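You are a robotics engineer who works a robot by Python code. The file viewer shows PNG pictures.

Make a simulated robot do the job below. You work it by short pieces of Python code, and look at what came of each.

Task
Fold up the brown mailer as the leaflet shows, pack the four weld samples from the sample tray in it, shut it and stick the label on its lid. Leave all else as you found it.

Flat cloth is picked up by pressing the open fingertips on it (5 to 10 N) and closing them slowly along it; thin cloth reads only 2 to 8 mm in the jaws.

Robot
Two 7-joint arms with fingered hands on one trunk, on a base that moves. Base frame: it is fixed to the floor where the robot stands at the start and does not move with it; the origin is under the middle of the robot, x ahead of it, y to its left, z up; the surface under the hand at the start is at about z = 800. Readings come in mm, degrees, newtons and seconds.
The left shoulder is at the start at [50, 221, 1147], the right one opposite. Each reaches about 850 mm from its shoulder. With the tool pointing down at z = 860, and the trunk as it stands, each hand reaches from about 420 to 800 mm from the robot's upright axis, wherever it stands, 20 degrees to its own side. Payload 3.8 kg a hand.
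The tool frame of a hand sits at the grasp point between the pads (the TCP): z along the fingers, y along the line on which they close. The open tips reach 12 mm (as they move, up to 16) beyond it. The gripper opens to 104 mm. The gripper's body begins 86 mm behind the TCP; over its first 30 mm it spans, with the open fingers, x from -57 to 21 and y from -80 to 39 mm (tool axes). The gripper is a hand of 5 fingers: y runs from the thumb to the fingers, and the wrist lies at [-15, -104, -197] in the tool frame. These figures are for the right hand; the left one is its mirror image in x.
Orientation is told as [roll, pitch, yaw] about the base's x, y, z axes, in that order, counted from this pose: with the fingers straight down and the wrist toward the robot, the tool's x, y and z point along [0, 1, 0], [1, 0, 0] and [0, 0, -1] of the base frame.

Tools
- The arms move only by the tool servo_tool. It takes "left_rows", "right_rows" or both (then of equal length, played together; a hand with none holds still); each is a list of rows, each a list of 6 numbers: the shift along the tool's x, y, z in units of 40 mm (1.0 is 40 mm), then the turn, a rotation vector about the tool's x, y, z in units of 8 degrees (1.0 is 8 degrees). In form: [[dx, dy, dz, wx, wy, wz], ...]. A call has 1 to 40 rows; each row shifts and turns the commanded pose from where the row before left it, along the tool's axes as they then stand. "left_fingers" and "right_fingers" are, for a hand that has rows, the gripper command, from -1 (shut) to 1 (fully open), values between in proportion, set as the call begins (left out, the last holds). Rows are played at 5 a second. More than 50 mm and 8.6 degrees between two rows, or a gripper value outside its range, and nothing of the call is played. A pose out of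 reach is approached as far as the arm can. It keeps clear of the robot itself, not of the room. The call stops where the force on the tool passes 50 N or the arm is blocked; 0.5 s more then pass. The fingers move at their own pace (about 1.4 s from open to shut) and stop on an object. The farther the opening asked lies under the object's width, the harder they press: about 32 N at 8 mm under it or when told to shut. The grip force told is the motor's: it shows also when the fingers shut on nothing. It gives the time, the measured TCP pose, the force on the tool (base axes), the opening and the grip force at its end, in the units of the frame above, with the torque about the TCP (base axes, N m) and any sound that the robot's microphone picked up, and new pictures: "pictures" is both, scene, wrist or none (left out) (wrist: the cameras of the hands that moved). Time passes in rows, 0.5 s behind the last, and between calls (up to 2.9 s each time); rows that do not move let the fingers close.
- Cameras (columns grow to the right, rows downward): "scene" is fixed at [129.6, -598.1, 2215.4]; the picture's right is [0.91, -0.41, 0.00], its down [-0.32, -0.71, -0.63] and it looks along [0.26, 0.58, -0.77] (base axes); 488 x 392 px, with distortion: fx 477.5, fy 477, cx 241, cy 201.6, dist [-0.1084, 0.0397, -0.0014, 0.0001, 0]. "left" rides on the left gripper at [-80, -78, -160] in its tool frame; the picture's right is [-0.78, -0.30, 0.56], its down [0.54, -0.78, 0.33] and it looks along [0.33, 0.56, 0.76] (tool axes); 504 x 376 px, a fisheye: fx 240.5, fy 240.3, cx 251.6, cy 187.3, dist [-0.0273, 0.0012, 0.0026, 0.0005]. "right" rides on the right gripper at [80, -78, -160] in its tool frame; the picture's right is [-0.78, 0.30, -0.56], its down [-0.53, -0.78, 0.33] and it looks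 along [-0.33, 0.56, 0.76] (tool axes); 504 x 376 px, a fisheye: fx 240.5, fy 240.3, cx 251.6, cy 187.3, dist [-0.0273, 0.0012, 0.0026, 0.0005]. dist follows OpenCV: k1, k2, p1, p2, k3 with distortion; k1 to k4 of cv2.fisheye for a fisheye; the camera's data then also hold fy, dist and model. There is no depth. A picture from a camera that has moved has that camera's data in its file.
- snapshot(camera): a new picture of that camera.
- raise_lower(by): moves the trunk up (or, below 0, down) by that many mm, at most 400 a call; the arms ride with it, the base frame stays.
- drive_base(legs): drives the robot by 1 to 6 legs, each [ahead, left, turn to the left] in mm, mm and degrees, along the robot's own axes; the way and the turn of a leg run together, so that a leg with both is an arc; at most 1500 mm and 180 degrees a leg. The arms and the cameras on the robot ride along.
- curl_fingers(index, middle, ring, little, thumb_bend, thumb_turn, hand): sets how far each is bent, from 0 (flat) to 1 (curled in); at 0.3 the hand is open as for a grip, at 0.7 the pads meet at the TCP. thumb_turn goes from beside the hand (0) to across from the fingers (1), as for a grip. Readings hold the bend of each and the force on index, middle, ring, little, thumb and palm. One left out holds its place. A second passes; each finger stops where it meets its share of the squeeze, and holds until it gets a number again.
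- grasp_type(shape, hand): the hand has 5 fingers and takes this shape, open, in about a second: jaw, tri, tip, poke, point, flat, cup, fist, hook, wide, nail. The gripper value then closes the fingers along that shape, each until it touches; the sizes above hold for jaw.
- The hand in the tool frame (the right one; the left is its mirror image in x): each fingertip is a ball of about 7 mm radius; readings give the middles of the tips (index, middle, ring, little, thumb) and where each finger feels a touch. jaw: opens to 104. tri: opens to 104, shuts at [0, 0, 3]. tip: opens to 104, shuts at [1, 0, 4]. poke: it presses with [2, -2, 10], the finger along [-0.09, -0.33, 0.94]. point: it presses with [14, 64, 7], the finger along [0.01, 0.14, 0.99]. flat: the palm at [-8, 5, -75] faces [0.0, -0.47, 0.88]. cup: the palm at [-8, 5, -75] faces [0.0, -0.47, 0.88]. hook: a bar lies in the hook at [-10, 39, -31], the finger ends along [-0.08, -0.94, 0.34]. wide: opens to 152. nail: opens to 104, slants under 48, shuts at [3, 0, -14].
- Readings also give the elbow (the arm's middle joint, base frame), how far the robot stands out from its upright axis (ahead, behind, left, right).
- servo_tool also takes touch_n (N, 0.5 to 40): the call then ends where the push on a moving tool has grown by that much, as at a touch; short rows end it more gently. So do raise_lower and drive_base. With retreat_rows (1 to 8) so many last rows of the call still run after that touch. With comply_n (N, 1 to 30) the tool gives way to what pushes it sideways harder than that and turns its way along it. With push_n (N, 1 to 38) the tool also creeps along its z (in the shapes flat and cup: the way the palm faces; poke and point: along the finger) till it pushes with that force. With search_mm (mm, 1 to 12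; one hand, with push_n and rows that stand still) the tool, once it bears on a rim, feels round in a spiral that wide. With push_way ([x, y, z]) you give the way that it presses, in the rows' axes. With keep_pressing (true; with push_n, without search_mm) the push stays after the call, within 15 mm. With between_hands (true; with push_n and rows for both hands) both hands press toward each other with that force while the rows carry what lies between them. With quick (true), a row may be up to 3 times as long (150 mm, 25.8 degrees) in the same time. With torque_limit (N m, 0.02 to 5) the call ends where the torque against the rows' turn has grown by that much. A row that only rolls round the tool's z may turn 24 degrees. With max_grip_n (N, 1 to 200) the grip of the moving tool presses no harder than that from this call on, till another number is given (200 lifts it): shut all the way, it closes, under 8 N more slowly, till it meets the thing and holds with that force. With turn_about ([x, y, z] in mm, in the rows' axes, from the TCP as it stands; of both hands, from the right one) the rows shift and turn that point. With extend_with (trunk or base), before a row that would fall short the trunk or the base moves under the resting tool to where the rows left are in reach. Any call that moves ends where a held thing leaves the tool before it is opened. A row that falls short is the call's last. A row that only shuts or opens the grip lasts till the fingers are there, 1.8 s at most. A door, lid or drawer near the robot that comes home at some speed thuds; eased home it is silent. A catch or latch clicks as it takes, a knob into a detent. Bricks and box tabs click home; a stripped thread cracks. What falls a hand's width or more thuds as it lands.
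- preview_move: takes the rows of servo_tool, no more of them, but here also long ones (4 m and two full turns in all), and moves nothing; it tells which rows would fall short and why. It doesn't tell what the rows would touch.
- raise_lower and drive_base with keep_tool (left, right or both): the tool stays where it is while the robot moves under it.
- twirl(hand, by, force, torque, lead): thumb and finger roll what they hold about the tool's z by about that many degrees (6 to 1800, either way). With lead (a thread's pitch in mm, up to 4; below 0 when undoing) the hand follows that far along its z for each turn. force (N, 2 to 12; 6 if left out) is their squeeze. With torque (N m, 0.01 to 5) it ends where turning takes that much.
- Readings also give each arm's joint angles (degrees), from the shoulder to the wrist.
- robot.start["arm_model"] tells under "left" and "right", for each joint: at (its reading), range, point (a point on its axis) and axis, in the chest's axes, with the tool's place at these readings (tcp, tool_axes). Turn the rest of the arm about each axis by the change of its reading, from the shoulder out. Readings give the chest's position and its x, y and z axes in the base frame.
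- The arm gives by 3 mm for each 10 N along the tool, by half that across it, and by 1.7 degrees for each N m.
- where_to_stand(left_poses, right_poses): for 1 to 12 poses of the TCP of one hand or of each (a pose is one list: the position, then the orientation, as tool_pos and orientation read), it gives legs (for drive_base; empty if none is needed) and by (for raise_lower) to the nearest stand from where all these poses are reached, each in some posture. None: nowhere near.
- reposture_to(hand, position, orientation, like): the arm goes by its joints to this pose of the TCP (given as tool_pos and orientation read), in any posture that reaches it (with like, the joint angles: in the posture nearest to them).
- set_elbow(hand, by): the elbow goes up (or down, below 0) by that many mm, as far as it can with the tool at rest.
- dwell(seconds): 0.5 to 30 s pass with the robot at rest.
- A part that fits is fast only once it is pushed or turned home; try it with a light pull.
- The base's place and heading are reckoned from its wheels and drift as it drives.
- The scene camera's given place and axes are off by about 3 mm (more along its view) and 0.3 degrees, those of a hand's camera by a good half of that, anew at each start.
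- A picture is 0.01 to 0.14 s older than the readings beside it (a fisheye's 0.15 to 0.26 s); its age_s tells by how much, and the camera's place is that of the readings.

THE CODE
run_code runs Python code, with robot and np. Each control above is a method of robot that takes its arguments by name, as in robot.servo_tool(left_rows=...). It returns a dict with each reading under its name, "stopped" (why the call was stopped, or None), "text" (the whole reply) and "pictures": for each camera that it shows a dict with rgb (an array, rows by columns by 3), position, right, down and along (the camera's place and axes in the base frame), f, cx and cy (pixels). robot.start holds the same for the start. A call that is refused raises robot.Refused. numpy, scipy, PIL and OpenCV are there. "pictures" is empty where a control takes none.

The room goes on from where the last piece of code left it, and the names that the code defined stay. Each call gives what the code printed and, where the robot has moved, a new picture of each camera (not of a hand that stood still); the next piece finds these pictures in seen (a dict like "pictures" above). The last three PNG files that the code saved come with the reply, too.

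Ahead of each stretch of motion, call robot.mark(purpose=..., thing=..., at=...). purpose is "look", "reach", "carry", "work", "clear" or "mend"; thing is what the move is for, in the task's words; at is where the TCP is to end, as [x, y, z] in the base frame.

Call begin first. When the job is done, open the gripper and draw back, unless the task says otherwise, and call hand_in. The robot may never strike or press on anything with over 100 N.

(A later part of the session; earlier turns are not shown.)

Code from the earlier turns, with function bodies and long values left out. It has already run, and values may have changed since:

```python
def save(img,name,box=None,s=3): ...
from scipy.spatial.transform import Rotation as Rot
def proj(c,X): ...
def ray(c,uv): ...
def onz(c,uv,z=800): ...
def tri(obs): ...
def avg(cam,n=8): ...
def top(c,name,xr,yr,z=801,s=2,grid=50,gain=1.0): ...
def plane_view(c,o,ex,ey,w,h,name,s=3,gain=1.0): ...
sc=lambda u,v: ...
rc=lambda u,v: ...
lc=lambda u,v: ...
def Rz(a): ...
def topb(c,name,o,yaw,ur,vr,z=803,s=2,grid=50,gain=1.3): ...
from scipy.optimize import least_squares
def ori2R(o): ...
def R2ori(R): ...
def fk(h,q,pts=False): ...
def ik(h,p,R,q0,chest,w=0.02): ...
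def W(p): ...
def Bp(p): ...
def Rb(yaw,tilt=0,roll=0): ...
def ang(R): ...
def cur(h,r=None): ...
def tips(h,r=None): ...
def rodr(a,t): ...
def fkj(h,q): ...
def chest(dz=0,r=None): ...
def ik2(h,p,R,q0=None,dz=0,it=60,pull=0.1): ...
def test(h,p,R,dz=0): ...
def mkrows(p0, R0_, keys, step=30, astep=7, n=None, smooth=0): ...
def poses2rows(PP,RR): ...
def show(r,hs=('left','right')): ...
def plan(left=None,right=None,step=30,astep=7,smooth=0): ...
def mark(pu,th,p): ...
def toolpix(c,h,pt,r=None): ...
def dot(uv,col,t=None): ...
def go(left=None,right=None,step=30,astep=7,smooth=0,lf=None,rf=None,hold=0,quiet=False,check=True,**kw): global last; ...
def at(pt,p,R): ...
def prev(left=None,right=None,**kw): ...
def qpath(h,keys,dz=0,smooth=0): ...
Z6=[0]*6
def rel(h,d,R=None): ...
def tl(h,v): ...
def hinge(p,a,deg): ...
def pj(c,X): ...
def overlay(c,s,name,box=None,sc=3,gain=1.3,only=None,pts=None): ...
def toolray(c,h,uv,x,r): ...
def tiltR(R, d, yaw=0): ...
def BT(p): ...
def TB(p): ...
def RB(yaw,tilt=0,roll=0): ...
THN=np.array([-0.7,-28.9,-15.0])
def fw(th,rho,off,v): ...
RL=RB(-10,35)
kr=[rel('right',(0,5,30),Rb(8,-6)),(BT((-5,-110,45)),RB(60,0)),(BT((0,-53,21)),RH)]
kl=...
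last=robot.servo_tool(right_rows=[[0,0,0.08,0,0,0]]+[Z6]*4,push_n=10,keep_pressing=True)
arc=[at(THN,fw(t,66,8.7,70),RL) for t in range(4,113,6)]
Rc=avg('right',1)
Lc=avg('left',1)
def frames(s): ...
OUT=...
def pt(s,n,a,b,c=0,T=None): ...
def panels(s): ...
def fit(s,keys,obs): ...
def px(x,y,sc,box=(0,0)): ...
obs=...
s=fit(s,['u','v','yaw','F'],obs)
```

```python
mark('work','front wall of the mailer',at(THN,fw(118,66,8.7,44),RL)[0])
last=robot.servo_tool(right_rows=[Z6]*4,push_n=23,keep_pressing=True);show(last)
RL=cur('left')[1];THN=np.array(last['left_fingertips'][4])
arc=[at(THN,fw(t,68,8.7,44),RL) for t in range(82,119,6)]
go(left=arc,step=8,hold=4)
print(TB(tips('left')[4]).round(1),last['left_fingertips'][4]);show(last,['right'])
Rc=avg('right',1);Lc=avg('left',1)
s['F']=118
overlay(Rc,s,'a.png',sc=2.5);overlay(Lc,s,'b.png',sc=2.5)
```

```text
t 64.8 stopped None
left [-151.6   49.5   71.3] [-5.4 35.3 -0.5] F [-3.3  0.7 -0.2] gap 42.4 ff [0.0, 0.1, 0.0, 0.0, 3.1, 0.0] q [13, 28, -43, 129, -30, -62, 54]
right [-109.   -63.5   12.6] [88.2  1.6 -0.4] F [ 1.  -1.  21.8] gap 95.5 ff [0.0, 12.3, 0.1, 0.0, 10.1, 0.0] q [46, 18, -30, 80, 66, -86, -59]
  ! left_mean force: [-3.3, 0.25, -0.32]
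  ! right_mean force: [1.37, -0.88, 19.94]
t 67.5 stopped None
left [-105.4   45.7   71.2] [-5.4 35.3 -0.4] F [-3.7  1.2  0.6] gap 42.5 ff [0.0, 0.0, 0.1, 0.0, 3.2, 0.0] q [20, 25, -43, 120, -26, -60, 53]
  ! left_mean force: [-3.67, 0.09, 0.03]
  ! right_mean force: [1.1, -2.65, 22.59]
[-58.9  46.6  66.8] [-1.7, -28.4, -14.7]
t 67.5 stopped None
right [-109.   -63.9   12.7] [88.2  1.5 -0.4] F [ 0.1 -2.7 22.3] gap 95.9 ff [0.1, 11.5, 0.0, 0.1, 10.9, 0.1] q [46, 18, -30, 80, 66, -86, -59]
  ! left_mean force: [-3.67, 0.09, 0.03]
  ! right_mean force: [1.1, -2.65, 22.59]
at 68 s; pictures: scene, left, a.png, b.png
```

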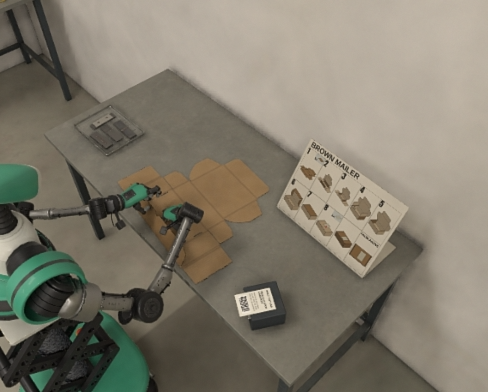

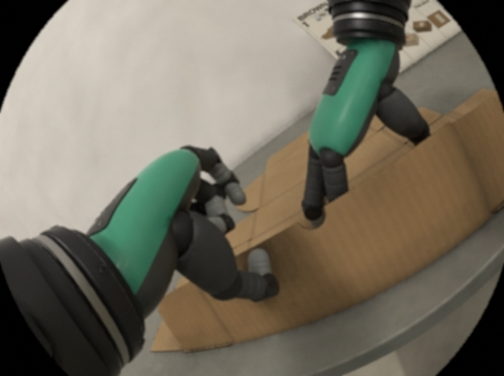

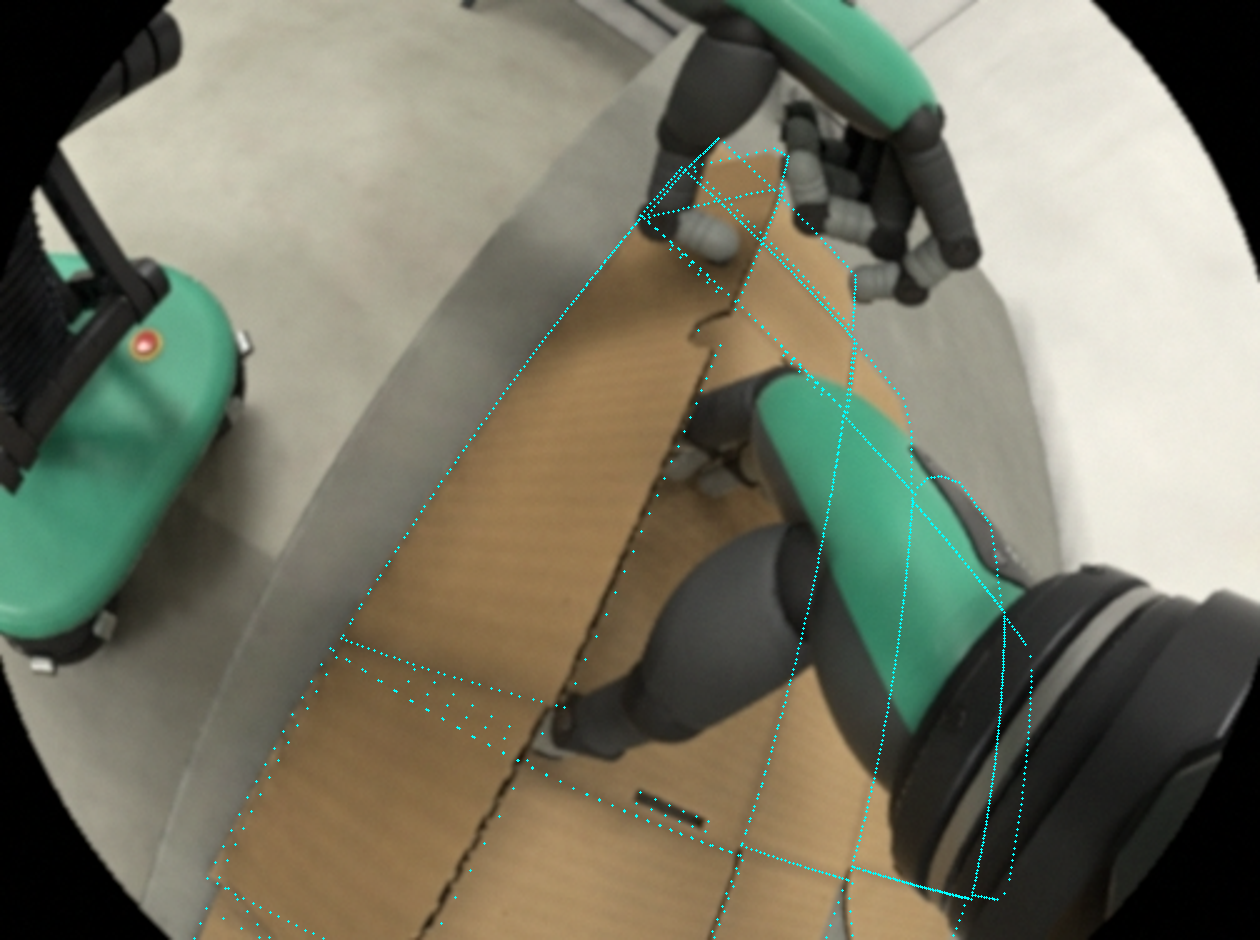

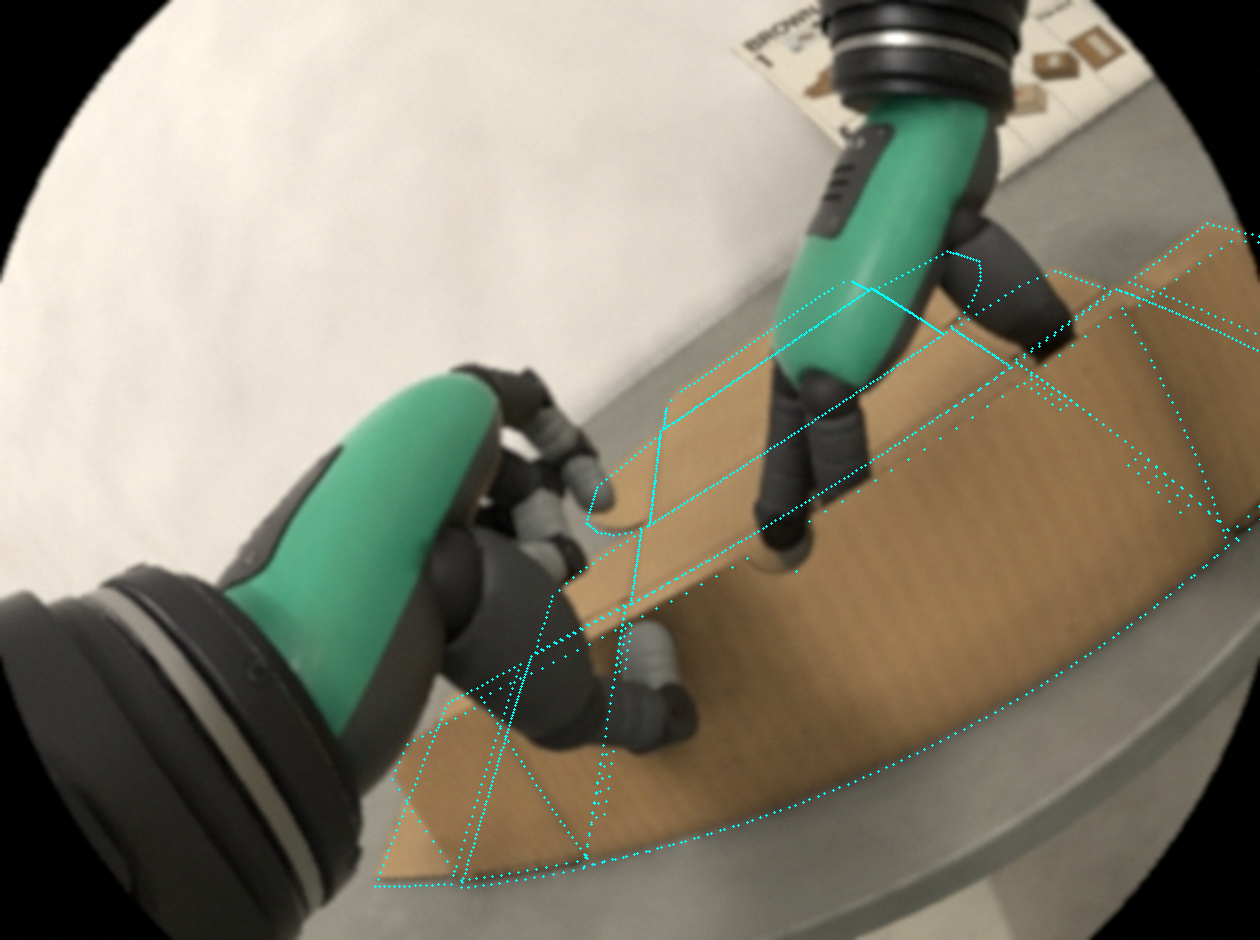

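```python
ks=[at(THN,fw(t,68,8.7,46),RL) for t in (108,98,88)]+[at(THN,fw(78,76,9,52),RL),at(THN,fw(76,100,9,70),RL)]
mark('clear','front wall of the mailer',ks[-1][0])
go(left=ks,step=12,hold=2)
Rc=avg('right',1);Lc=avg('left',1)
s['F']=90
overlay(Rc,s,'a.png',sc=2.5,only=['F','EFl','EFr']);overlay(Lc,s,'b.png',sc=2.5,only=['F','EFl','EFr'])
```

```text
t 70.5 stopped None
left [-153.7   77.7   99.1] [-5.4 35.2 -0.4] F [ 0.3 -0.6  0.1] gap 42.5 ff [0.0, 0.0, 0.0, 0.0, 0.0, 0.0] q [13, 32, -39, 134, -24, -64, 52]
  ! left_mean force: [0.23, 0.17, -0.18]
  ! right_mean force: [0.36, -0.92, 22.27]
at 71 s; pictures: scene, left, a.png, b.png
```

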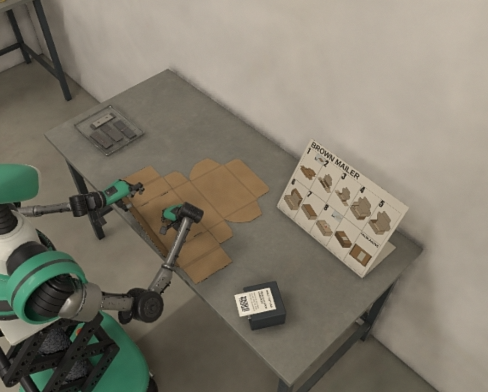

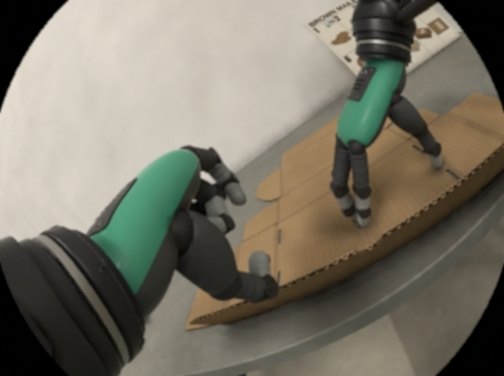

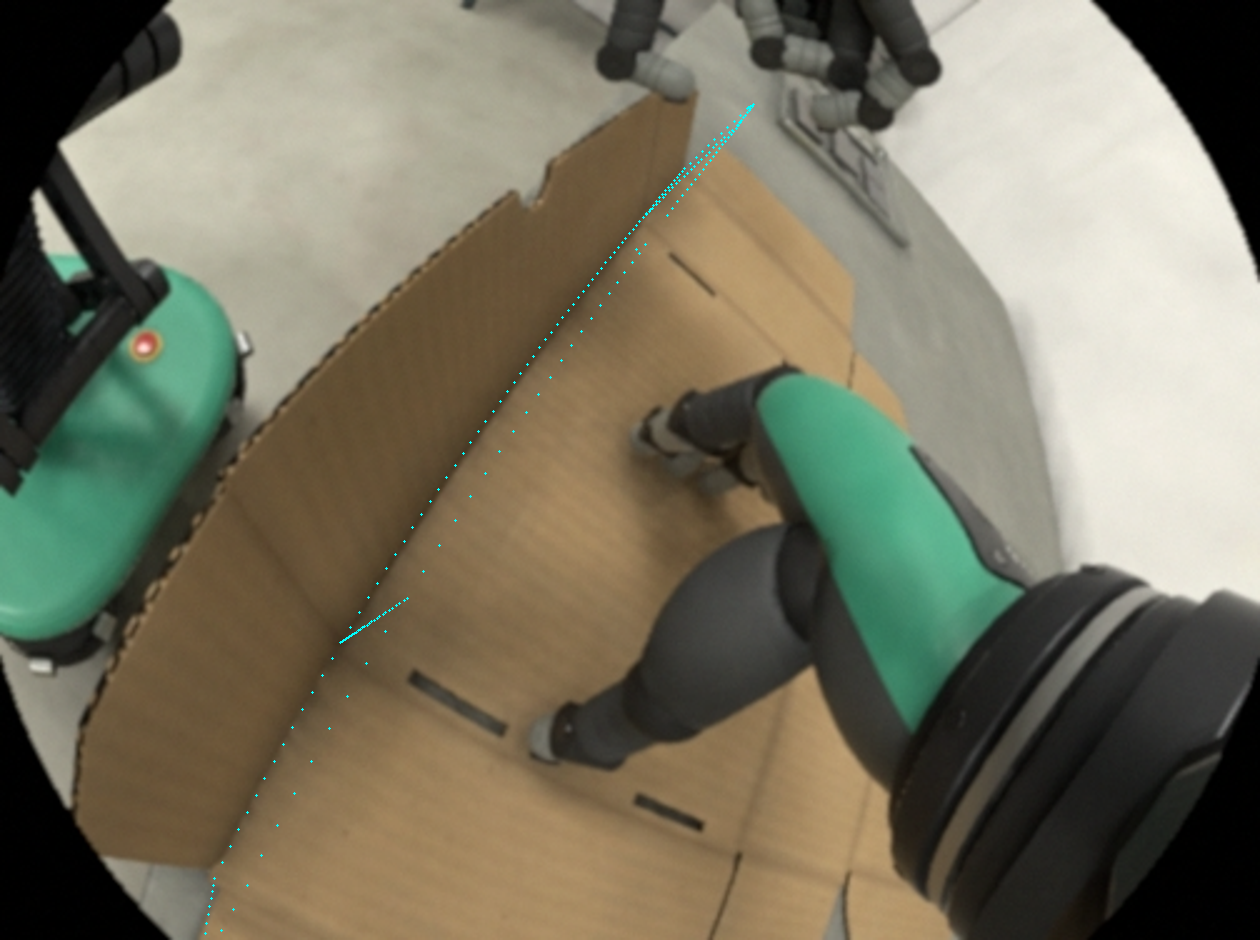

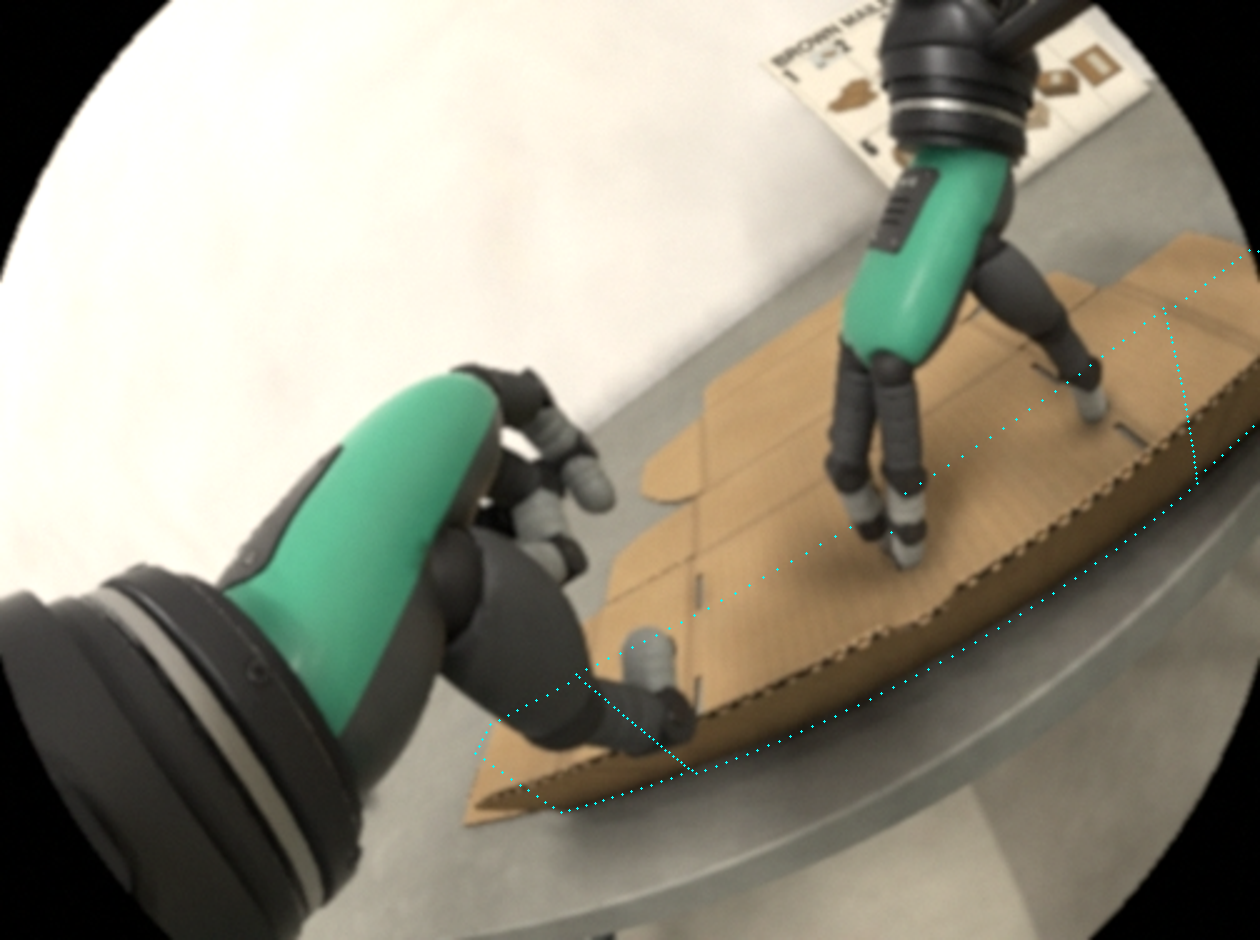

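```python
obs=[(Rc,px(515,190,2.5),('F',-159,-10)),(Rc,px(550,160,2.5),('F',-159,10)),(Rc,px(225,480,2.5),('F',-159,-121)),(Lc,px(1195,415,2.5),('F',-159,-121)),(Lc,px(955,590,2.5),('F',-159,-10))]
s=fit(s,['F'],obs)
r_=robot.snapshot(camera='right');print(r_['text'][:300])
Rc2=r_['pictures']['right']
overlay(Rc2,s,'a.png',sc=2,only=['F','EFl','EFr'])
```

```text
{'F': 61.3} res [3.4, -3.9, 2.2, -1.4, -1.3, -2.6, 20.2, -17.2, 1.7, -0.1]
taken
at 73 s; pictures: a.png
```

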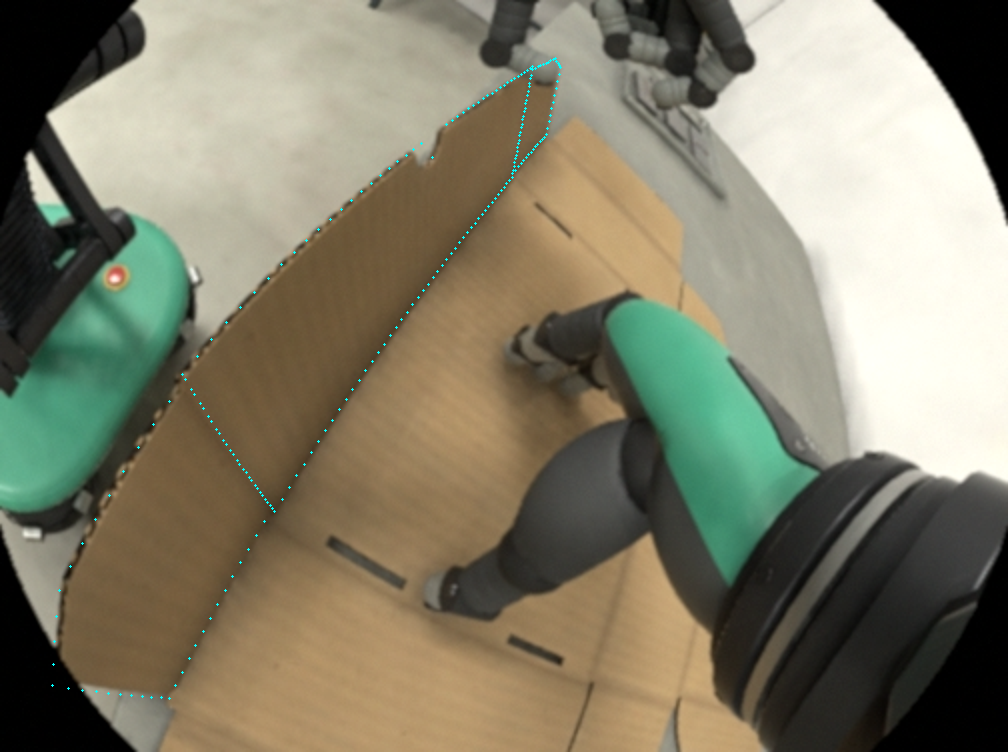

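```python
RH=RB(88,1)
kl=[at(THN,BT((-140,62,82)),RL),at(THN,fw(57,66,13,50),RL)]
kr=[rel('right',(3,0,7))+(6,),(BT((44,-50,19)),RH),(BT((46,-50,14)),RH,4)]
mark('work','front wall of the mailer',kl[-1][0])
go(left=kl,right=kr,step=15)
last=robot.servo_tool(right_rows=[Z6]*4,push_n=23,keep_pressing=True);show(last,['right'])
arc=[at(THN,fw(t,66,8.7,48),RL) for t in range(62,157,6)]+[at(THN,fw(156,66,8.7,48),RL)]
mark('work','front wall of the mailer',arc[-1][0])
go(left=arc,step=10,hold=4)
print(TB(tips('left')[4]).round(1),last['left_fingertips'][4]);show(last,['right'])
Rc=avg('right',1);Lc=avg('left',1)
s['F']=156
overlay(Rc,s,'a.png',sc=2.5);overlay(Lc,s,'b.png',sc=2.5)
```

```text
t 74.5 stopped None
left [-174.9   56.9   54.7] [-5.9 35.4 -0.5] F [-0.1 -0.1  0.7] gap 42.5 ff [0.0, 0.1, 0.1, 0.0, 0.0, 0.1] q [8, 31, -44, 130, -34, -60, 58]
right [-45.8 -60.   12.2] [81.9  1.7  0.3] F [-8.4 -0.1 20.7] gap 93.3 ff [0.0, 13.7, 0.0, 0.0, 8.4, 0.1] q [56, 12, -31, 61, 64, -82, -61]
t 75.8 stopped None
right [-45.2 -60.1  12.2] [81.6  1.6  0.3] F [-8.  -2.1 22.4] gap 93.4 ff [0.0, 14.0, 0.1, 0.0, 8.8, 0.0] q [56, 12, -31, 61, 64, -82, -61]
  ! left_mean force: [-0.13, -0.2, 0.02]
  ! right_mean force: [-6.81, -3.88, 22.43]
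t 79.8 stopped None
left [-71.7  46.8  49.9] [-5.5 35.5 -0.4] F [-10.4   3.7  14.3] gap 42.1 ff [0.1, 0.1, 0.0, 0.0, 18.7, 0.0] q [22, 22, -42, 111, -25, -54, 54]
  ! left_mean force: [-11.6, -0.99, 13.73]
  ! right_mean force: [2.51, 2.43, 20.88]
[-25.6  53.2  45.9] [0.0, -28.2, -15.2]
t 79.8 stopped None
right [-42.6 -58.4  11.1] [81.1  1.1 -0.4] F [ 4.6  1.9 22.6] gap 94.3 ff [0.1, 10.1, 0.0, 0.0, 11.4, 0.0] q [56, 11, -31, 61, 63, -81, -61]
  ! left_mean force: [-11.6, -0.99, 13.73]
  ! right_mean force: [2.51, 2.43, 20.88]
at 80 s; pictures: scene, right, left, a.png, b.png
```

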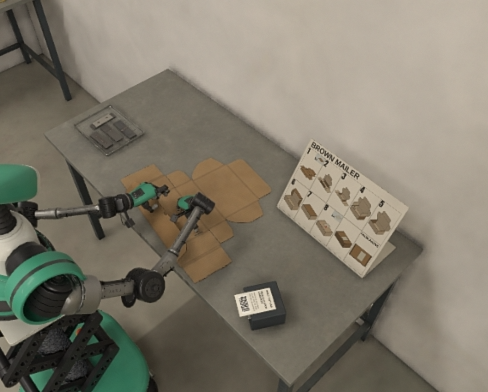

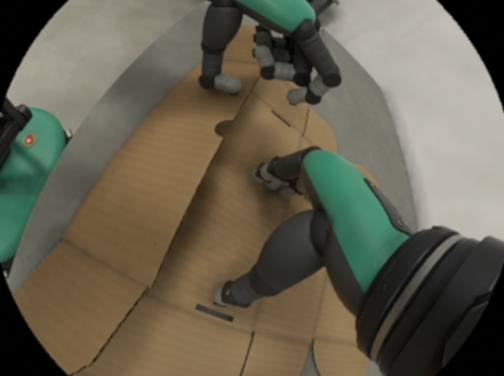

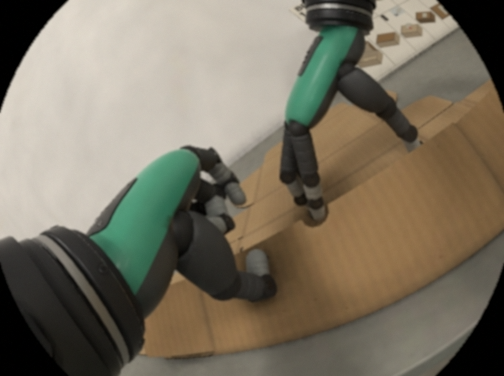

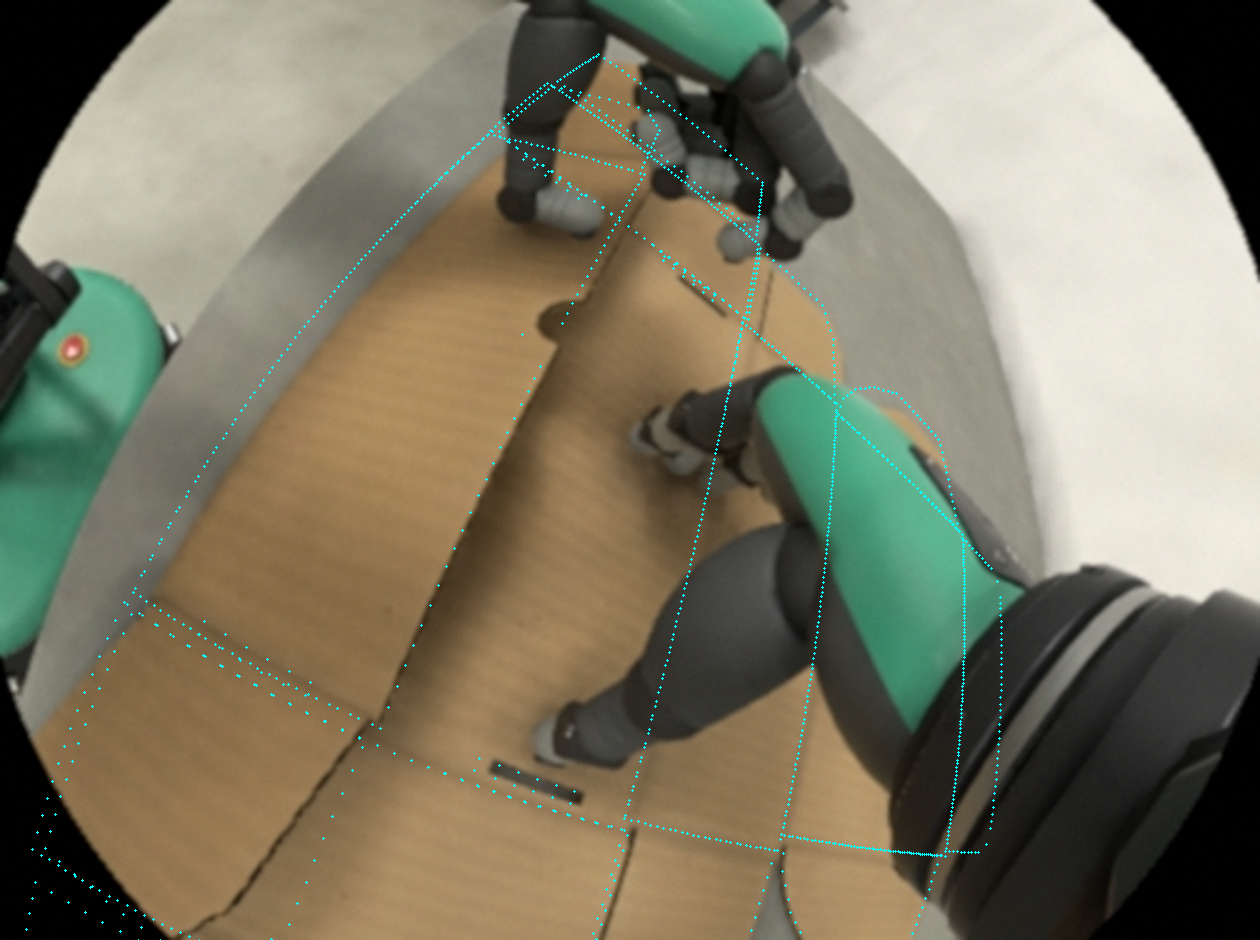

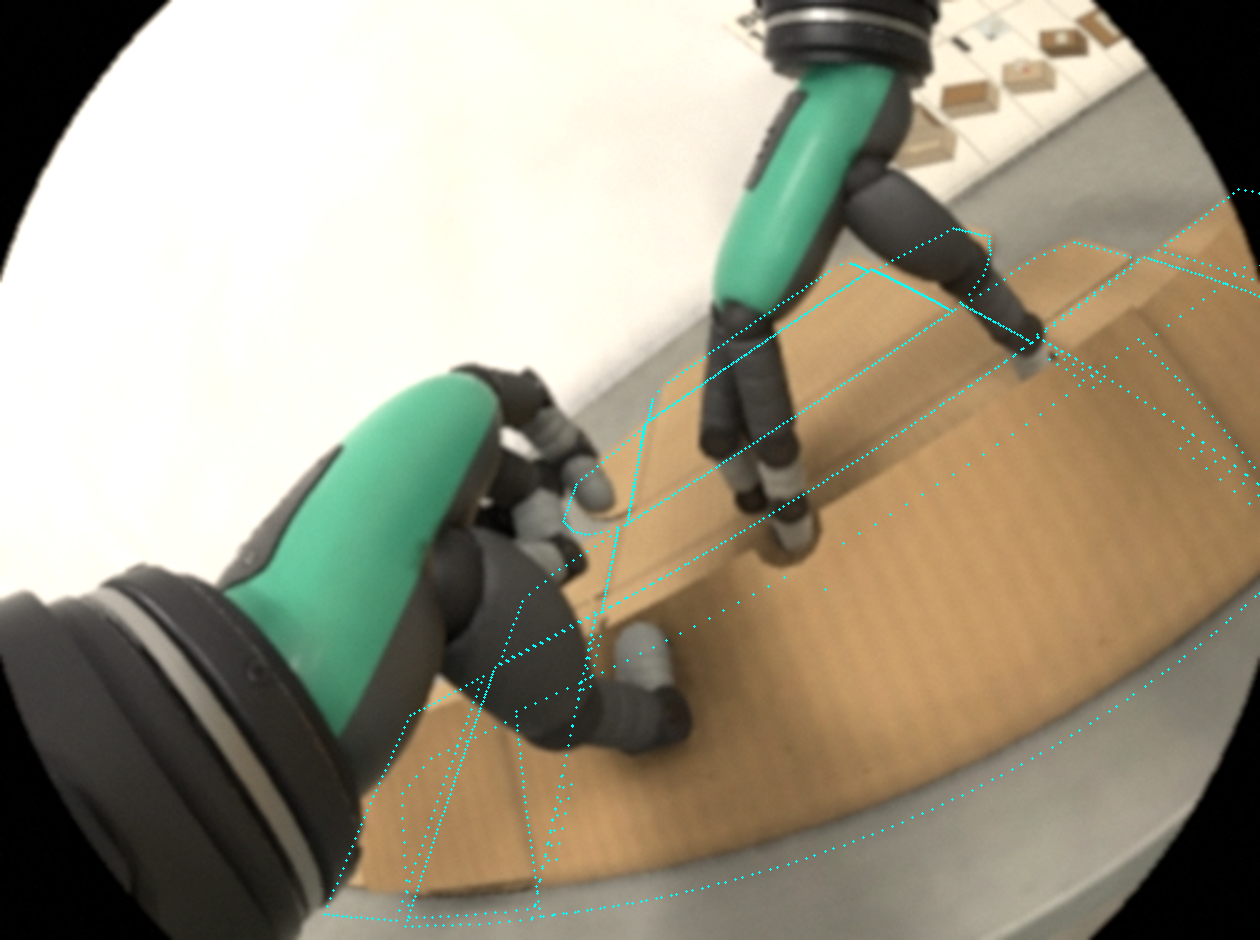

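```python
Rc_hi,Lc_hi=Rc,Lc
ks=[rel('left',(-5,0,12))]+[(at(THN,fw(t,68,8.7,54),RL)[0]+[0,0,7],RL) for t in (128,114,100,88)]+[(at(THN,fw(84,96,12,66),RL)[0]+[0,0,7],RL)]
mark('clear','front wall of the mailer',ks[-1][0])
go(left=ks,step=14,hold=2)
Rc=avg('right',1);Lc=avg('left',1)
overlay(Rc,None,'a.png',sc=2.5);overlay(Lc,None,'b.png',sc=2.5)
```

```text
t 82.8 stopped None
left [-143.4   69.4   98.1] [-5.2 34.8 -0.5] F [-0.1  0.7  1.2] gap 42.7 ff [0.0, 0.1, 0.0, 0.0, 0.1, 0.0] q [15, 30, -40, 132, -23, -64, 51]
  ! left_mean force: [-0.02, 0.02, 0.09]
  ! right_mean force: [-0.64, 4.01, 24.02]
at 83 s; pictures: scene, left, a.png, b.png
```

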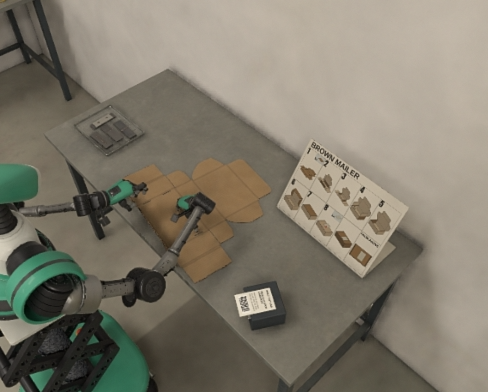

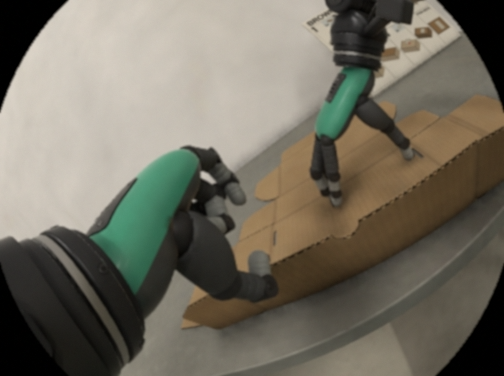

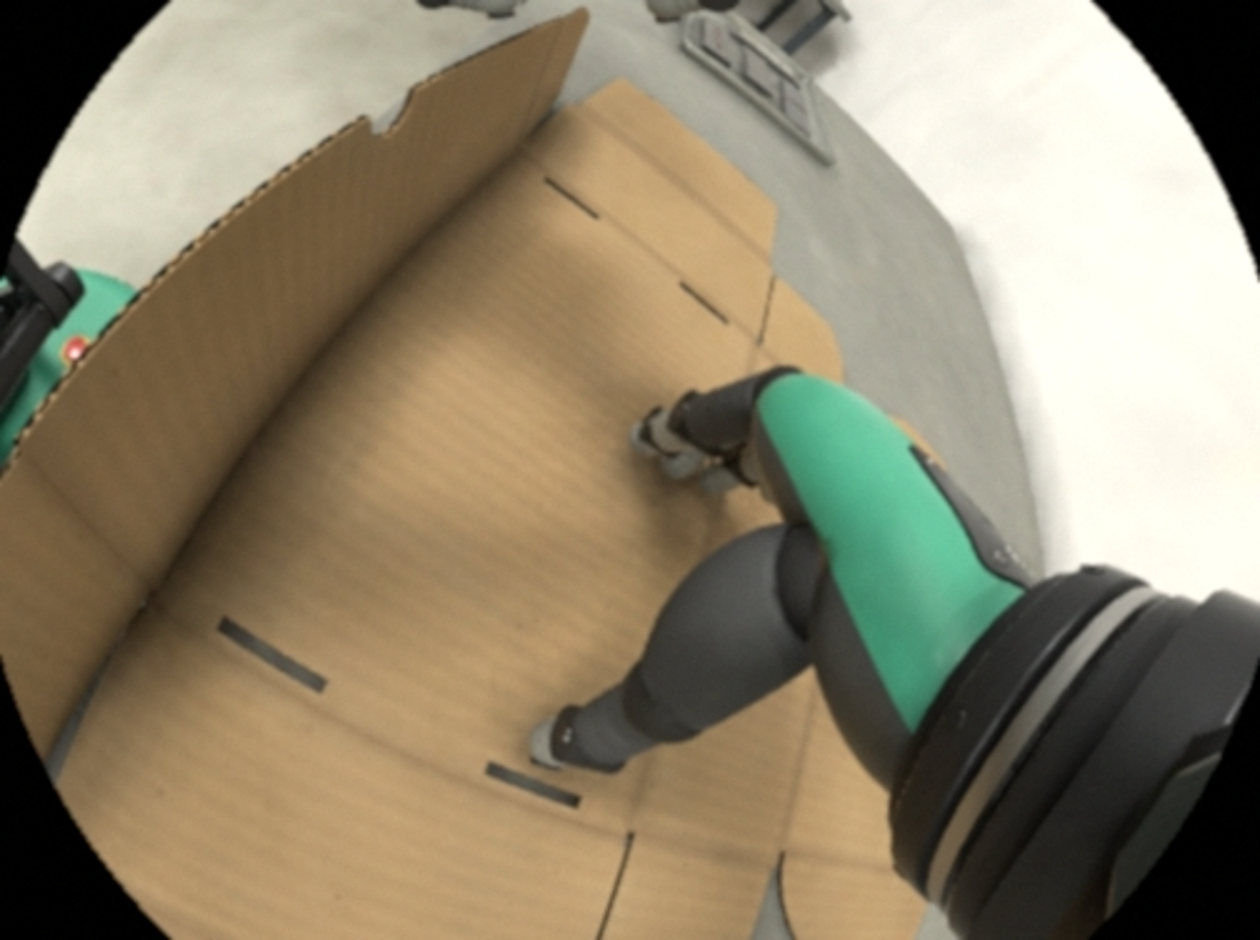

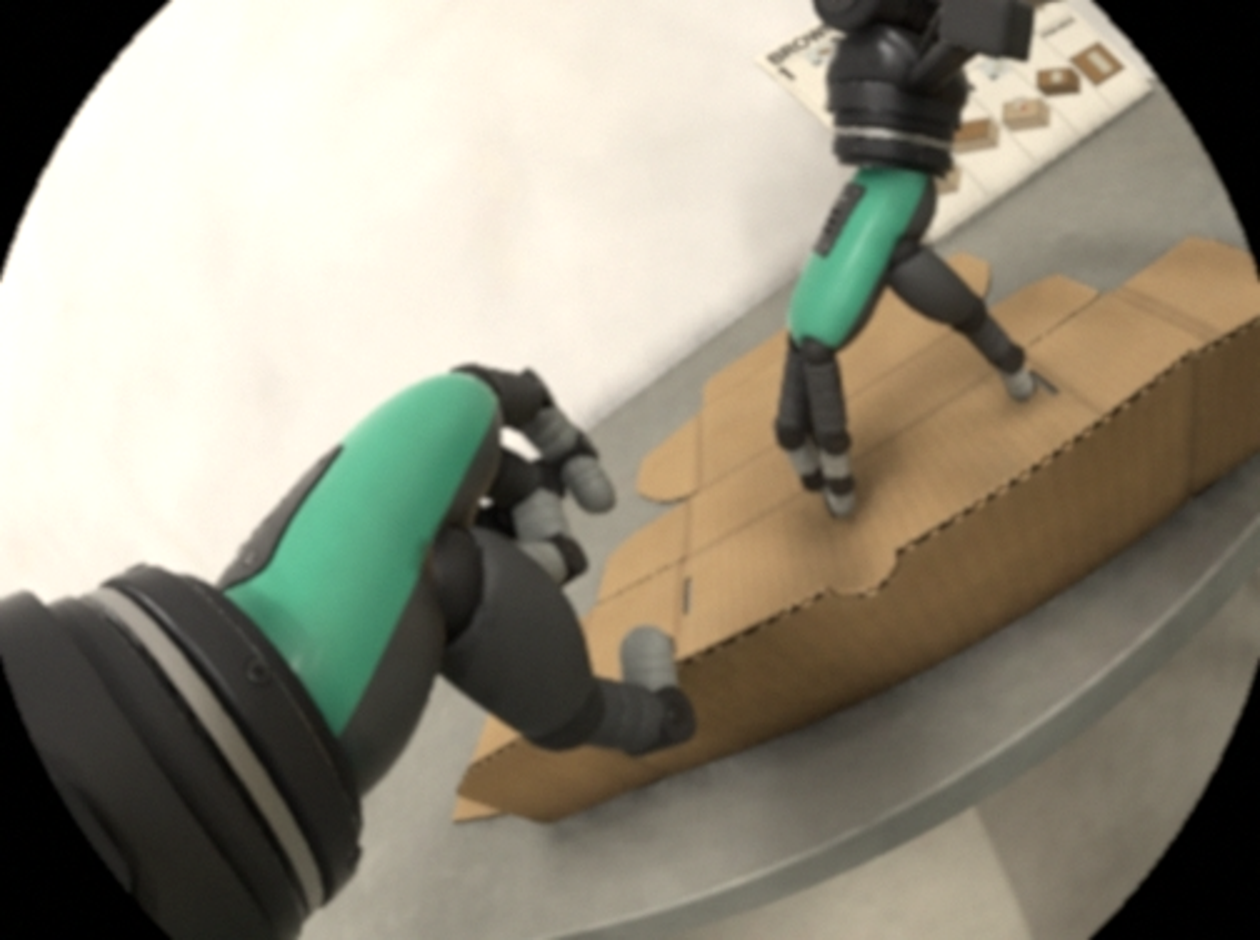

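```python
obs=[(Rc,px(221,622,2.5),('base',-59,-119,1.5)),(Rc,px(324,687,2.5),('base',-26,-119,1.5)),(Rc,px(488,768,2.5),('base',26,-119,1.5)),(Rc,px(579,802,2.5),('base',59,-119,1.5)),(Rc,px(546,180,2.5),('base',-59,119,1.5)),(Rc,px(598,217,2.5),('base',-26,119,1.5)),(Rc,px(682,284,2.5),('base',26,119,1.5)),(Rc,px(727,321,2.5),('base',59,119,1.5)),
(Lc,px(686,578,2.5),('base',59,119,1.5)),(Lc,px(686,613,2.5),('base',26,119,1.5)),
(Rc,px(366,118,2.5),('F',-159,-10)),(Rc,px(411,88,2.5),('F',-159,10)),(Lc,px(828,591,2.5),('F',-159,10)),(Lc,px(898,552,2.5),('F',-159,-10)),(Lc,px(1190,353,2.5),('F',-159,-121)),(Rc,px(18,447,2.5),('F',-159,-121))]
s['F']=85
s=fit(s,['u','v','yaw','F'],obs)
obs=[(Rc_hi,px(586,301,2.5),('F',-159,10)),(Rc_hi,px(560,343,2.5),('F',-159,-10)),(Rc_hi,px(372,722,2.5),('F',-159,-121)),(Lc_hi,px(1135,307,2.5),('F',-159,-121))]
_=fit(dict(s,F=140),['F'],obs)
overlay(Rc,s,'a.png',sc=2.5);overlay(Lc,s,'b.png',sc=2.5)
```

```text
{'u': -75.5, 'v': -5.9, 'yaw': -8.0, 'F': 76.9} res [-0.8, 2.8, 0.3, 2.4, 1.2, 1.7, 2.2, 2.0, 0.6, -2.6, 1.2, -1.7, 0.2, -2.9, 1.4, -1.8, 0.8, 0.4, 0.1, 0.8, 2.1, -5.7, 1.3, -3.7, 1.8, -3.4, -1.6, -1.6, -1.2, -2.7, -3.6, -3.9]
{'F': 144.1} res [0.7, -1.0, 2.1, -1.3, 4.8, -1.1, -2.4, -1.4]
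at 83 s; pictures: a.png, b.png
```

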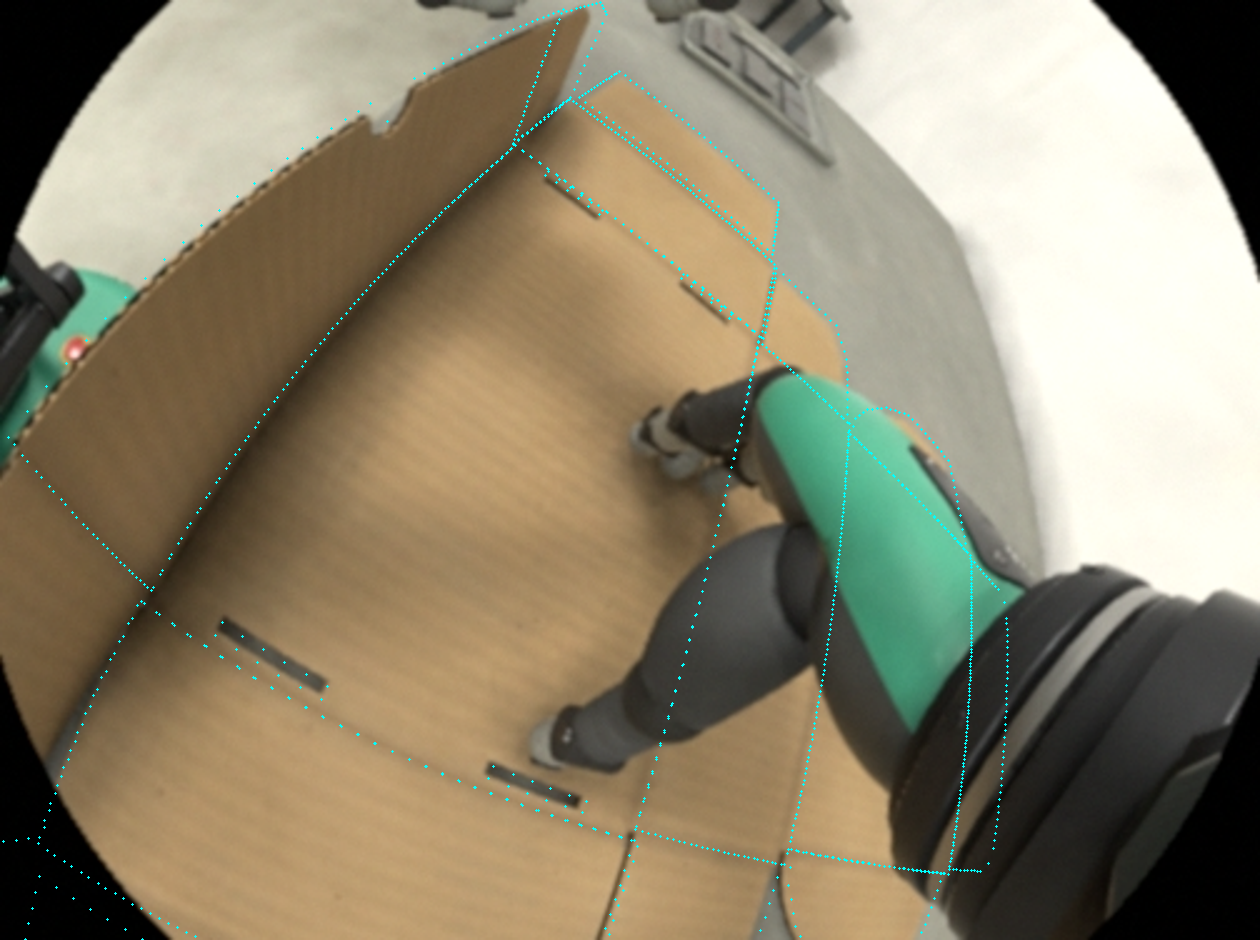

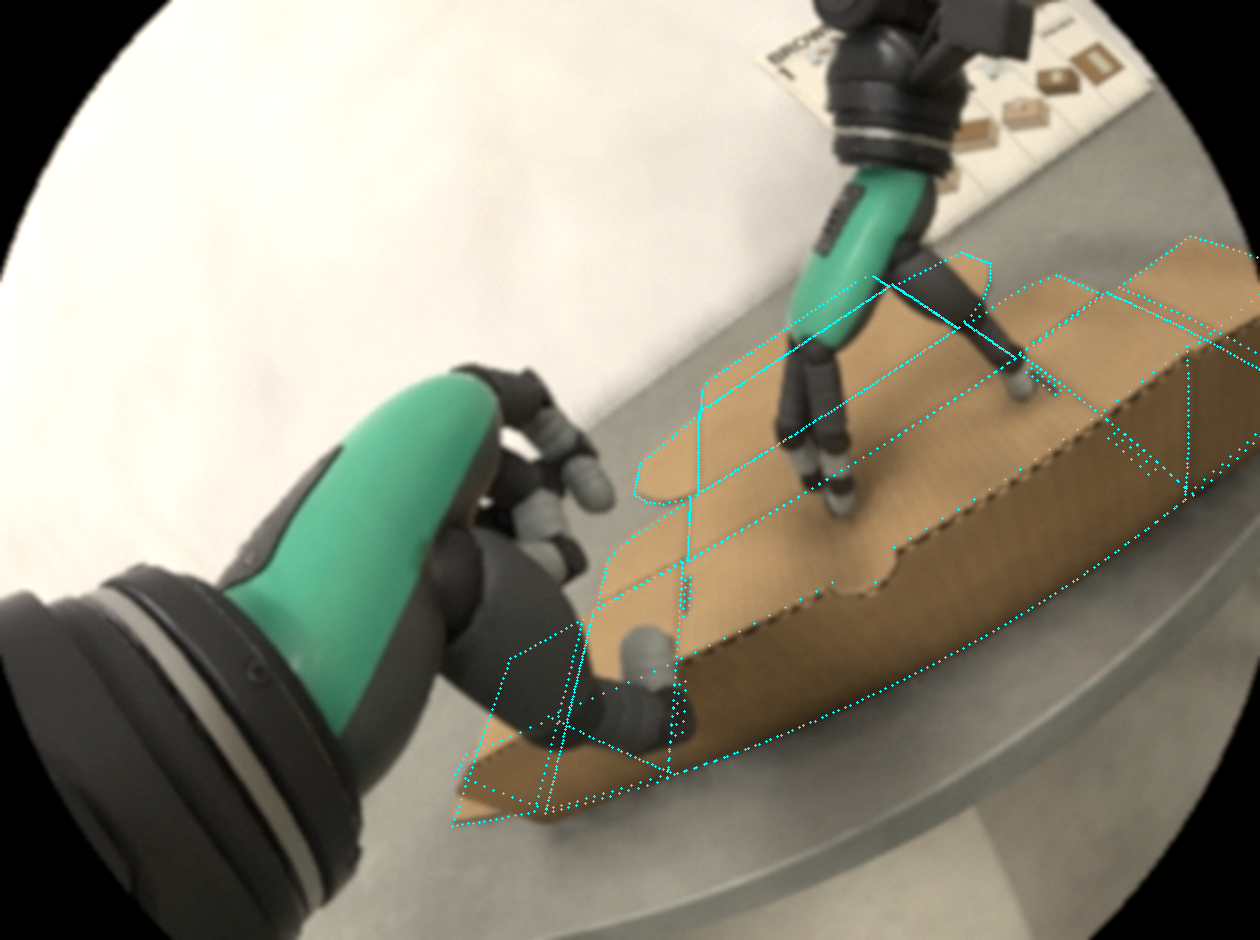

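```python
import re,ast
def cmd(h):
    t=robot.preview_move(**{h+'_rows':[Z6]})['text']
    l=[x for x in t.split('\n') if x.startswith(h+' fingertips')][0]
    Pw=np.array(ast.literal_eval(l[l.index('[['):]));Pb=np.array([Bp(x) for x in Pw])
    F=np.array(last[h+'_fingertips']);p,R=cur(h)
    if np.linalg.norm(last[h+'_wrist_torque'])>0.6:
        R=Rot.align_vectors(Pb-Pb.mean(0),F-F.mean(0))[0].as_matrix()
    return Pb.mean(0)-R@F.mean(0),R
for h in ('left','right'): print(h,cmd(h)[0].round(1),cur(h)[0].round(1),ang(cmd(h)[1]),last[h+'_wrist_torque'])
def plan(left=None,right=None,step=30,astep=7,smooth=0):
    K={h:k for h,k in (('left',left),('right',right)) if k};C={h:cmd(h) for h in K}
    n=max(len(mkrows(*C[h],k,step,astep)[0]) for h,k in K.items())
    return {h+'_rows':mkrows(*C[h],k,step,astep,n,smooth)[0] for h,k in K.items()}
def rel(h,d,R=None):
    p,Rc=cmd(h);return (p+np.array(d,float),Rc if R is None else R)
IXR=np.array([5.5,57.9,2.8]);THR=np.array([0.5,-59.1,2.2]);MID=(IXR+THR)/2
Rd0=RB(87.5,0.8,-10);Rd1=Rb(87.5,0.8,-12)
p,R=cur('right')
kr=[(p+[-2,2,7],R,10),at(MID,BT((-55,-8,16)),Rd0),at(MID,BT((-74,-2,14)),Rd0)+(12,),at(MID,(-225,-2,14),Rd1)+(14,),at(MID,(-239.5,-2,14),Rd1)+(7,)]
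kl=[((-125,140,135),Rb(-15,33)),((-90,270,130),Rb(-45,33)),((-70,290,100),Rb(-55,36))]
prev(left=kl,right=kr)
```

```text
left [-143.5   70.    97.8] [-143.4   69.4   98.1] [-5.2 34.8 -0.5] [-0.01, -0.02, 0.0]
right [-44.4 -62.9  -4.6] [-42.3 -57.8  11.8] [81.9  1.7 -0.2] [0.23, -0.05, 0.12]
15 rows: every row is in reach
at 85 s; pictures: scene
```

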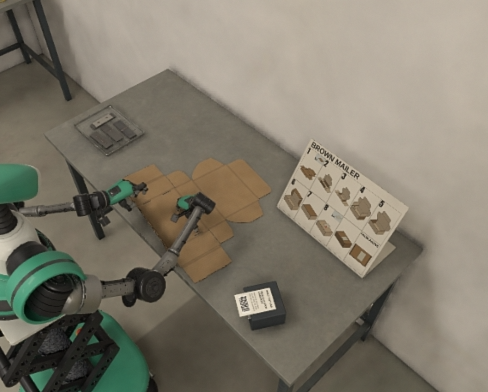

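```python
mark('work','draw the mailer to the table edge',kr[-1][0])
go(left=kl,right=kr,smooth=1)
print(tips('right').round(1))
Rc=avg('right',2);Lc=avg('left',2)
s.update(u=-165,v=-10,yaw=0)
overlay(Rc,s,'a.png',sc=2.5);overlay(Lc,s,'b.png',sc=2.5)
```

```text
t 89.7 stopped None
left [-70.3 289.7  98.9] [-54.9  36.2   0.3] F [ 0.5 -0.4  0.6] gap 42.7 ff [0.1, 0.0, 0.0, 0.0, 0.1, 0.0] q [32, 66, -29, 85, 139, -48, -81]
right [-235.5    1.5   19.1] [ 86.9  -0.3 -10.9] F [ 0.3 -0.   0.5] gap 101.3 ff [0.3, 0.0, 0.1, 0.1, 0.0, 0.0] q [28, 25, -39, 119, 49, -80, -38]
[[-237.5   59.7   14.5]
 [-221.    59.2   16.5]
 [-204.4   59.6   23.7]
 [-193.6   56.5   45.6]
 [-238.   -56.8   17.7]]
at 90 s; pictures: scene, right, left, a.png, b.png
```

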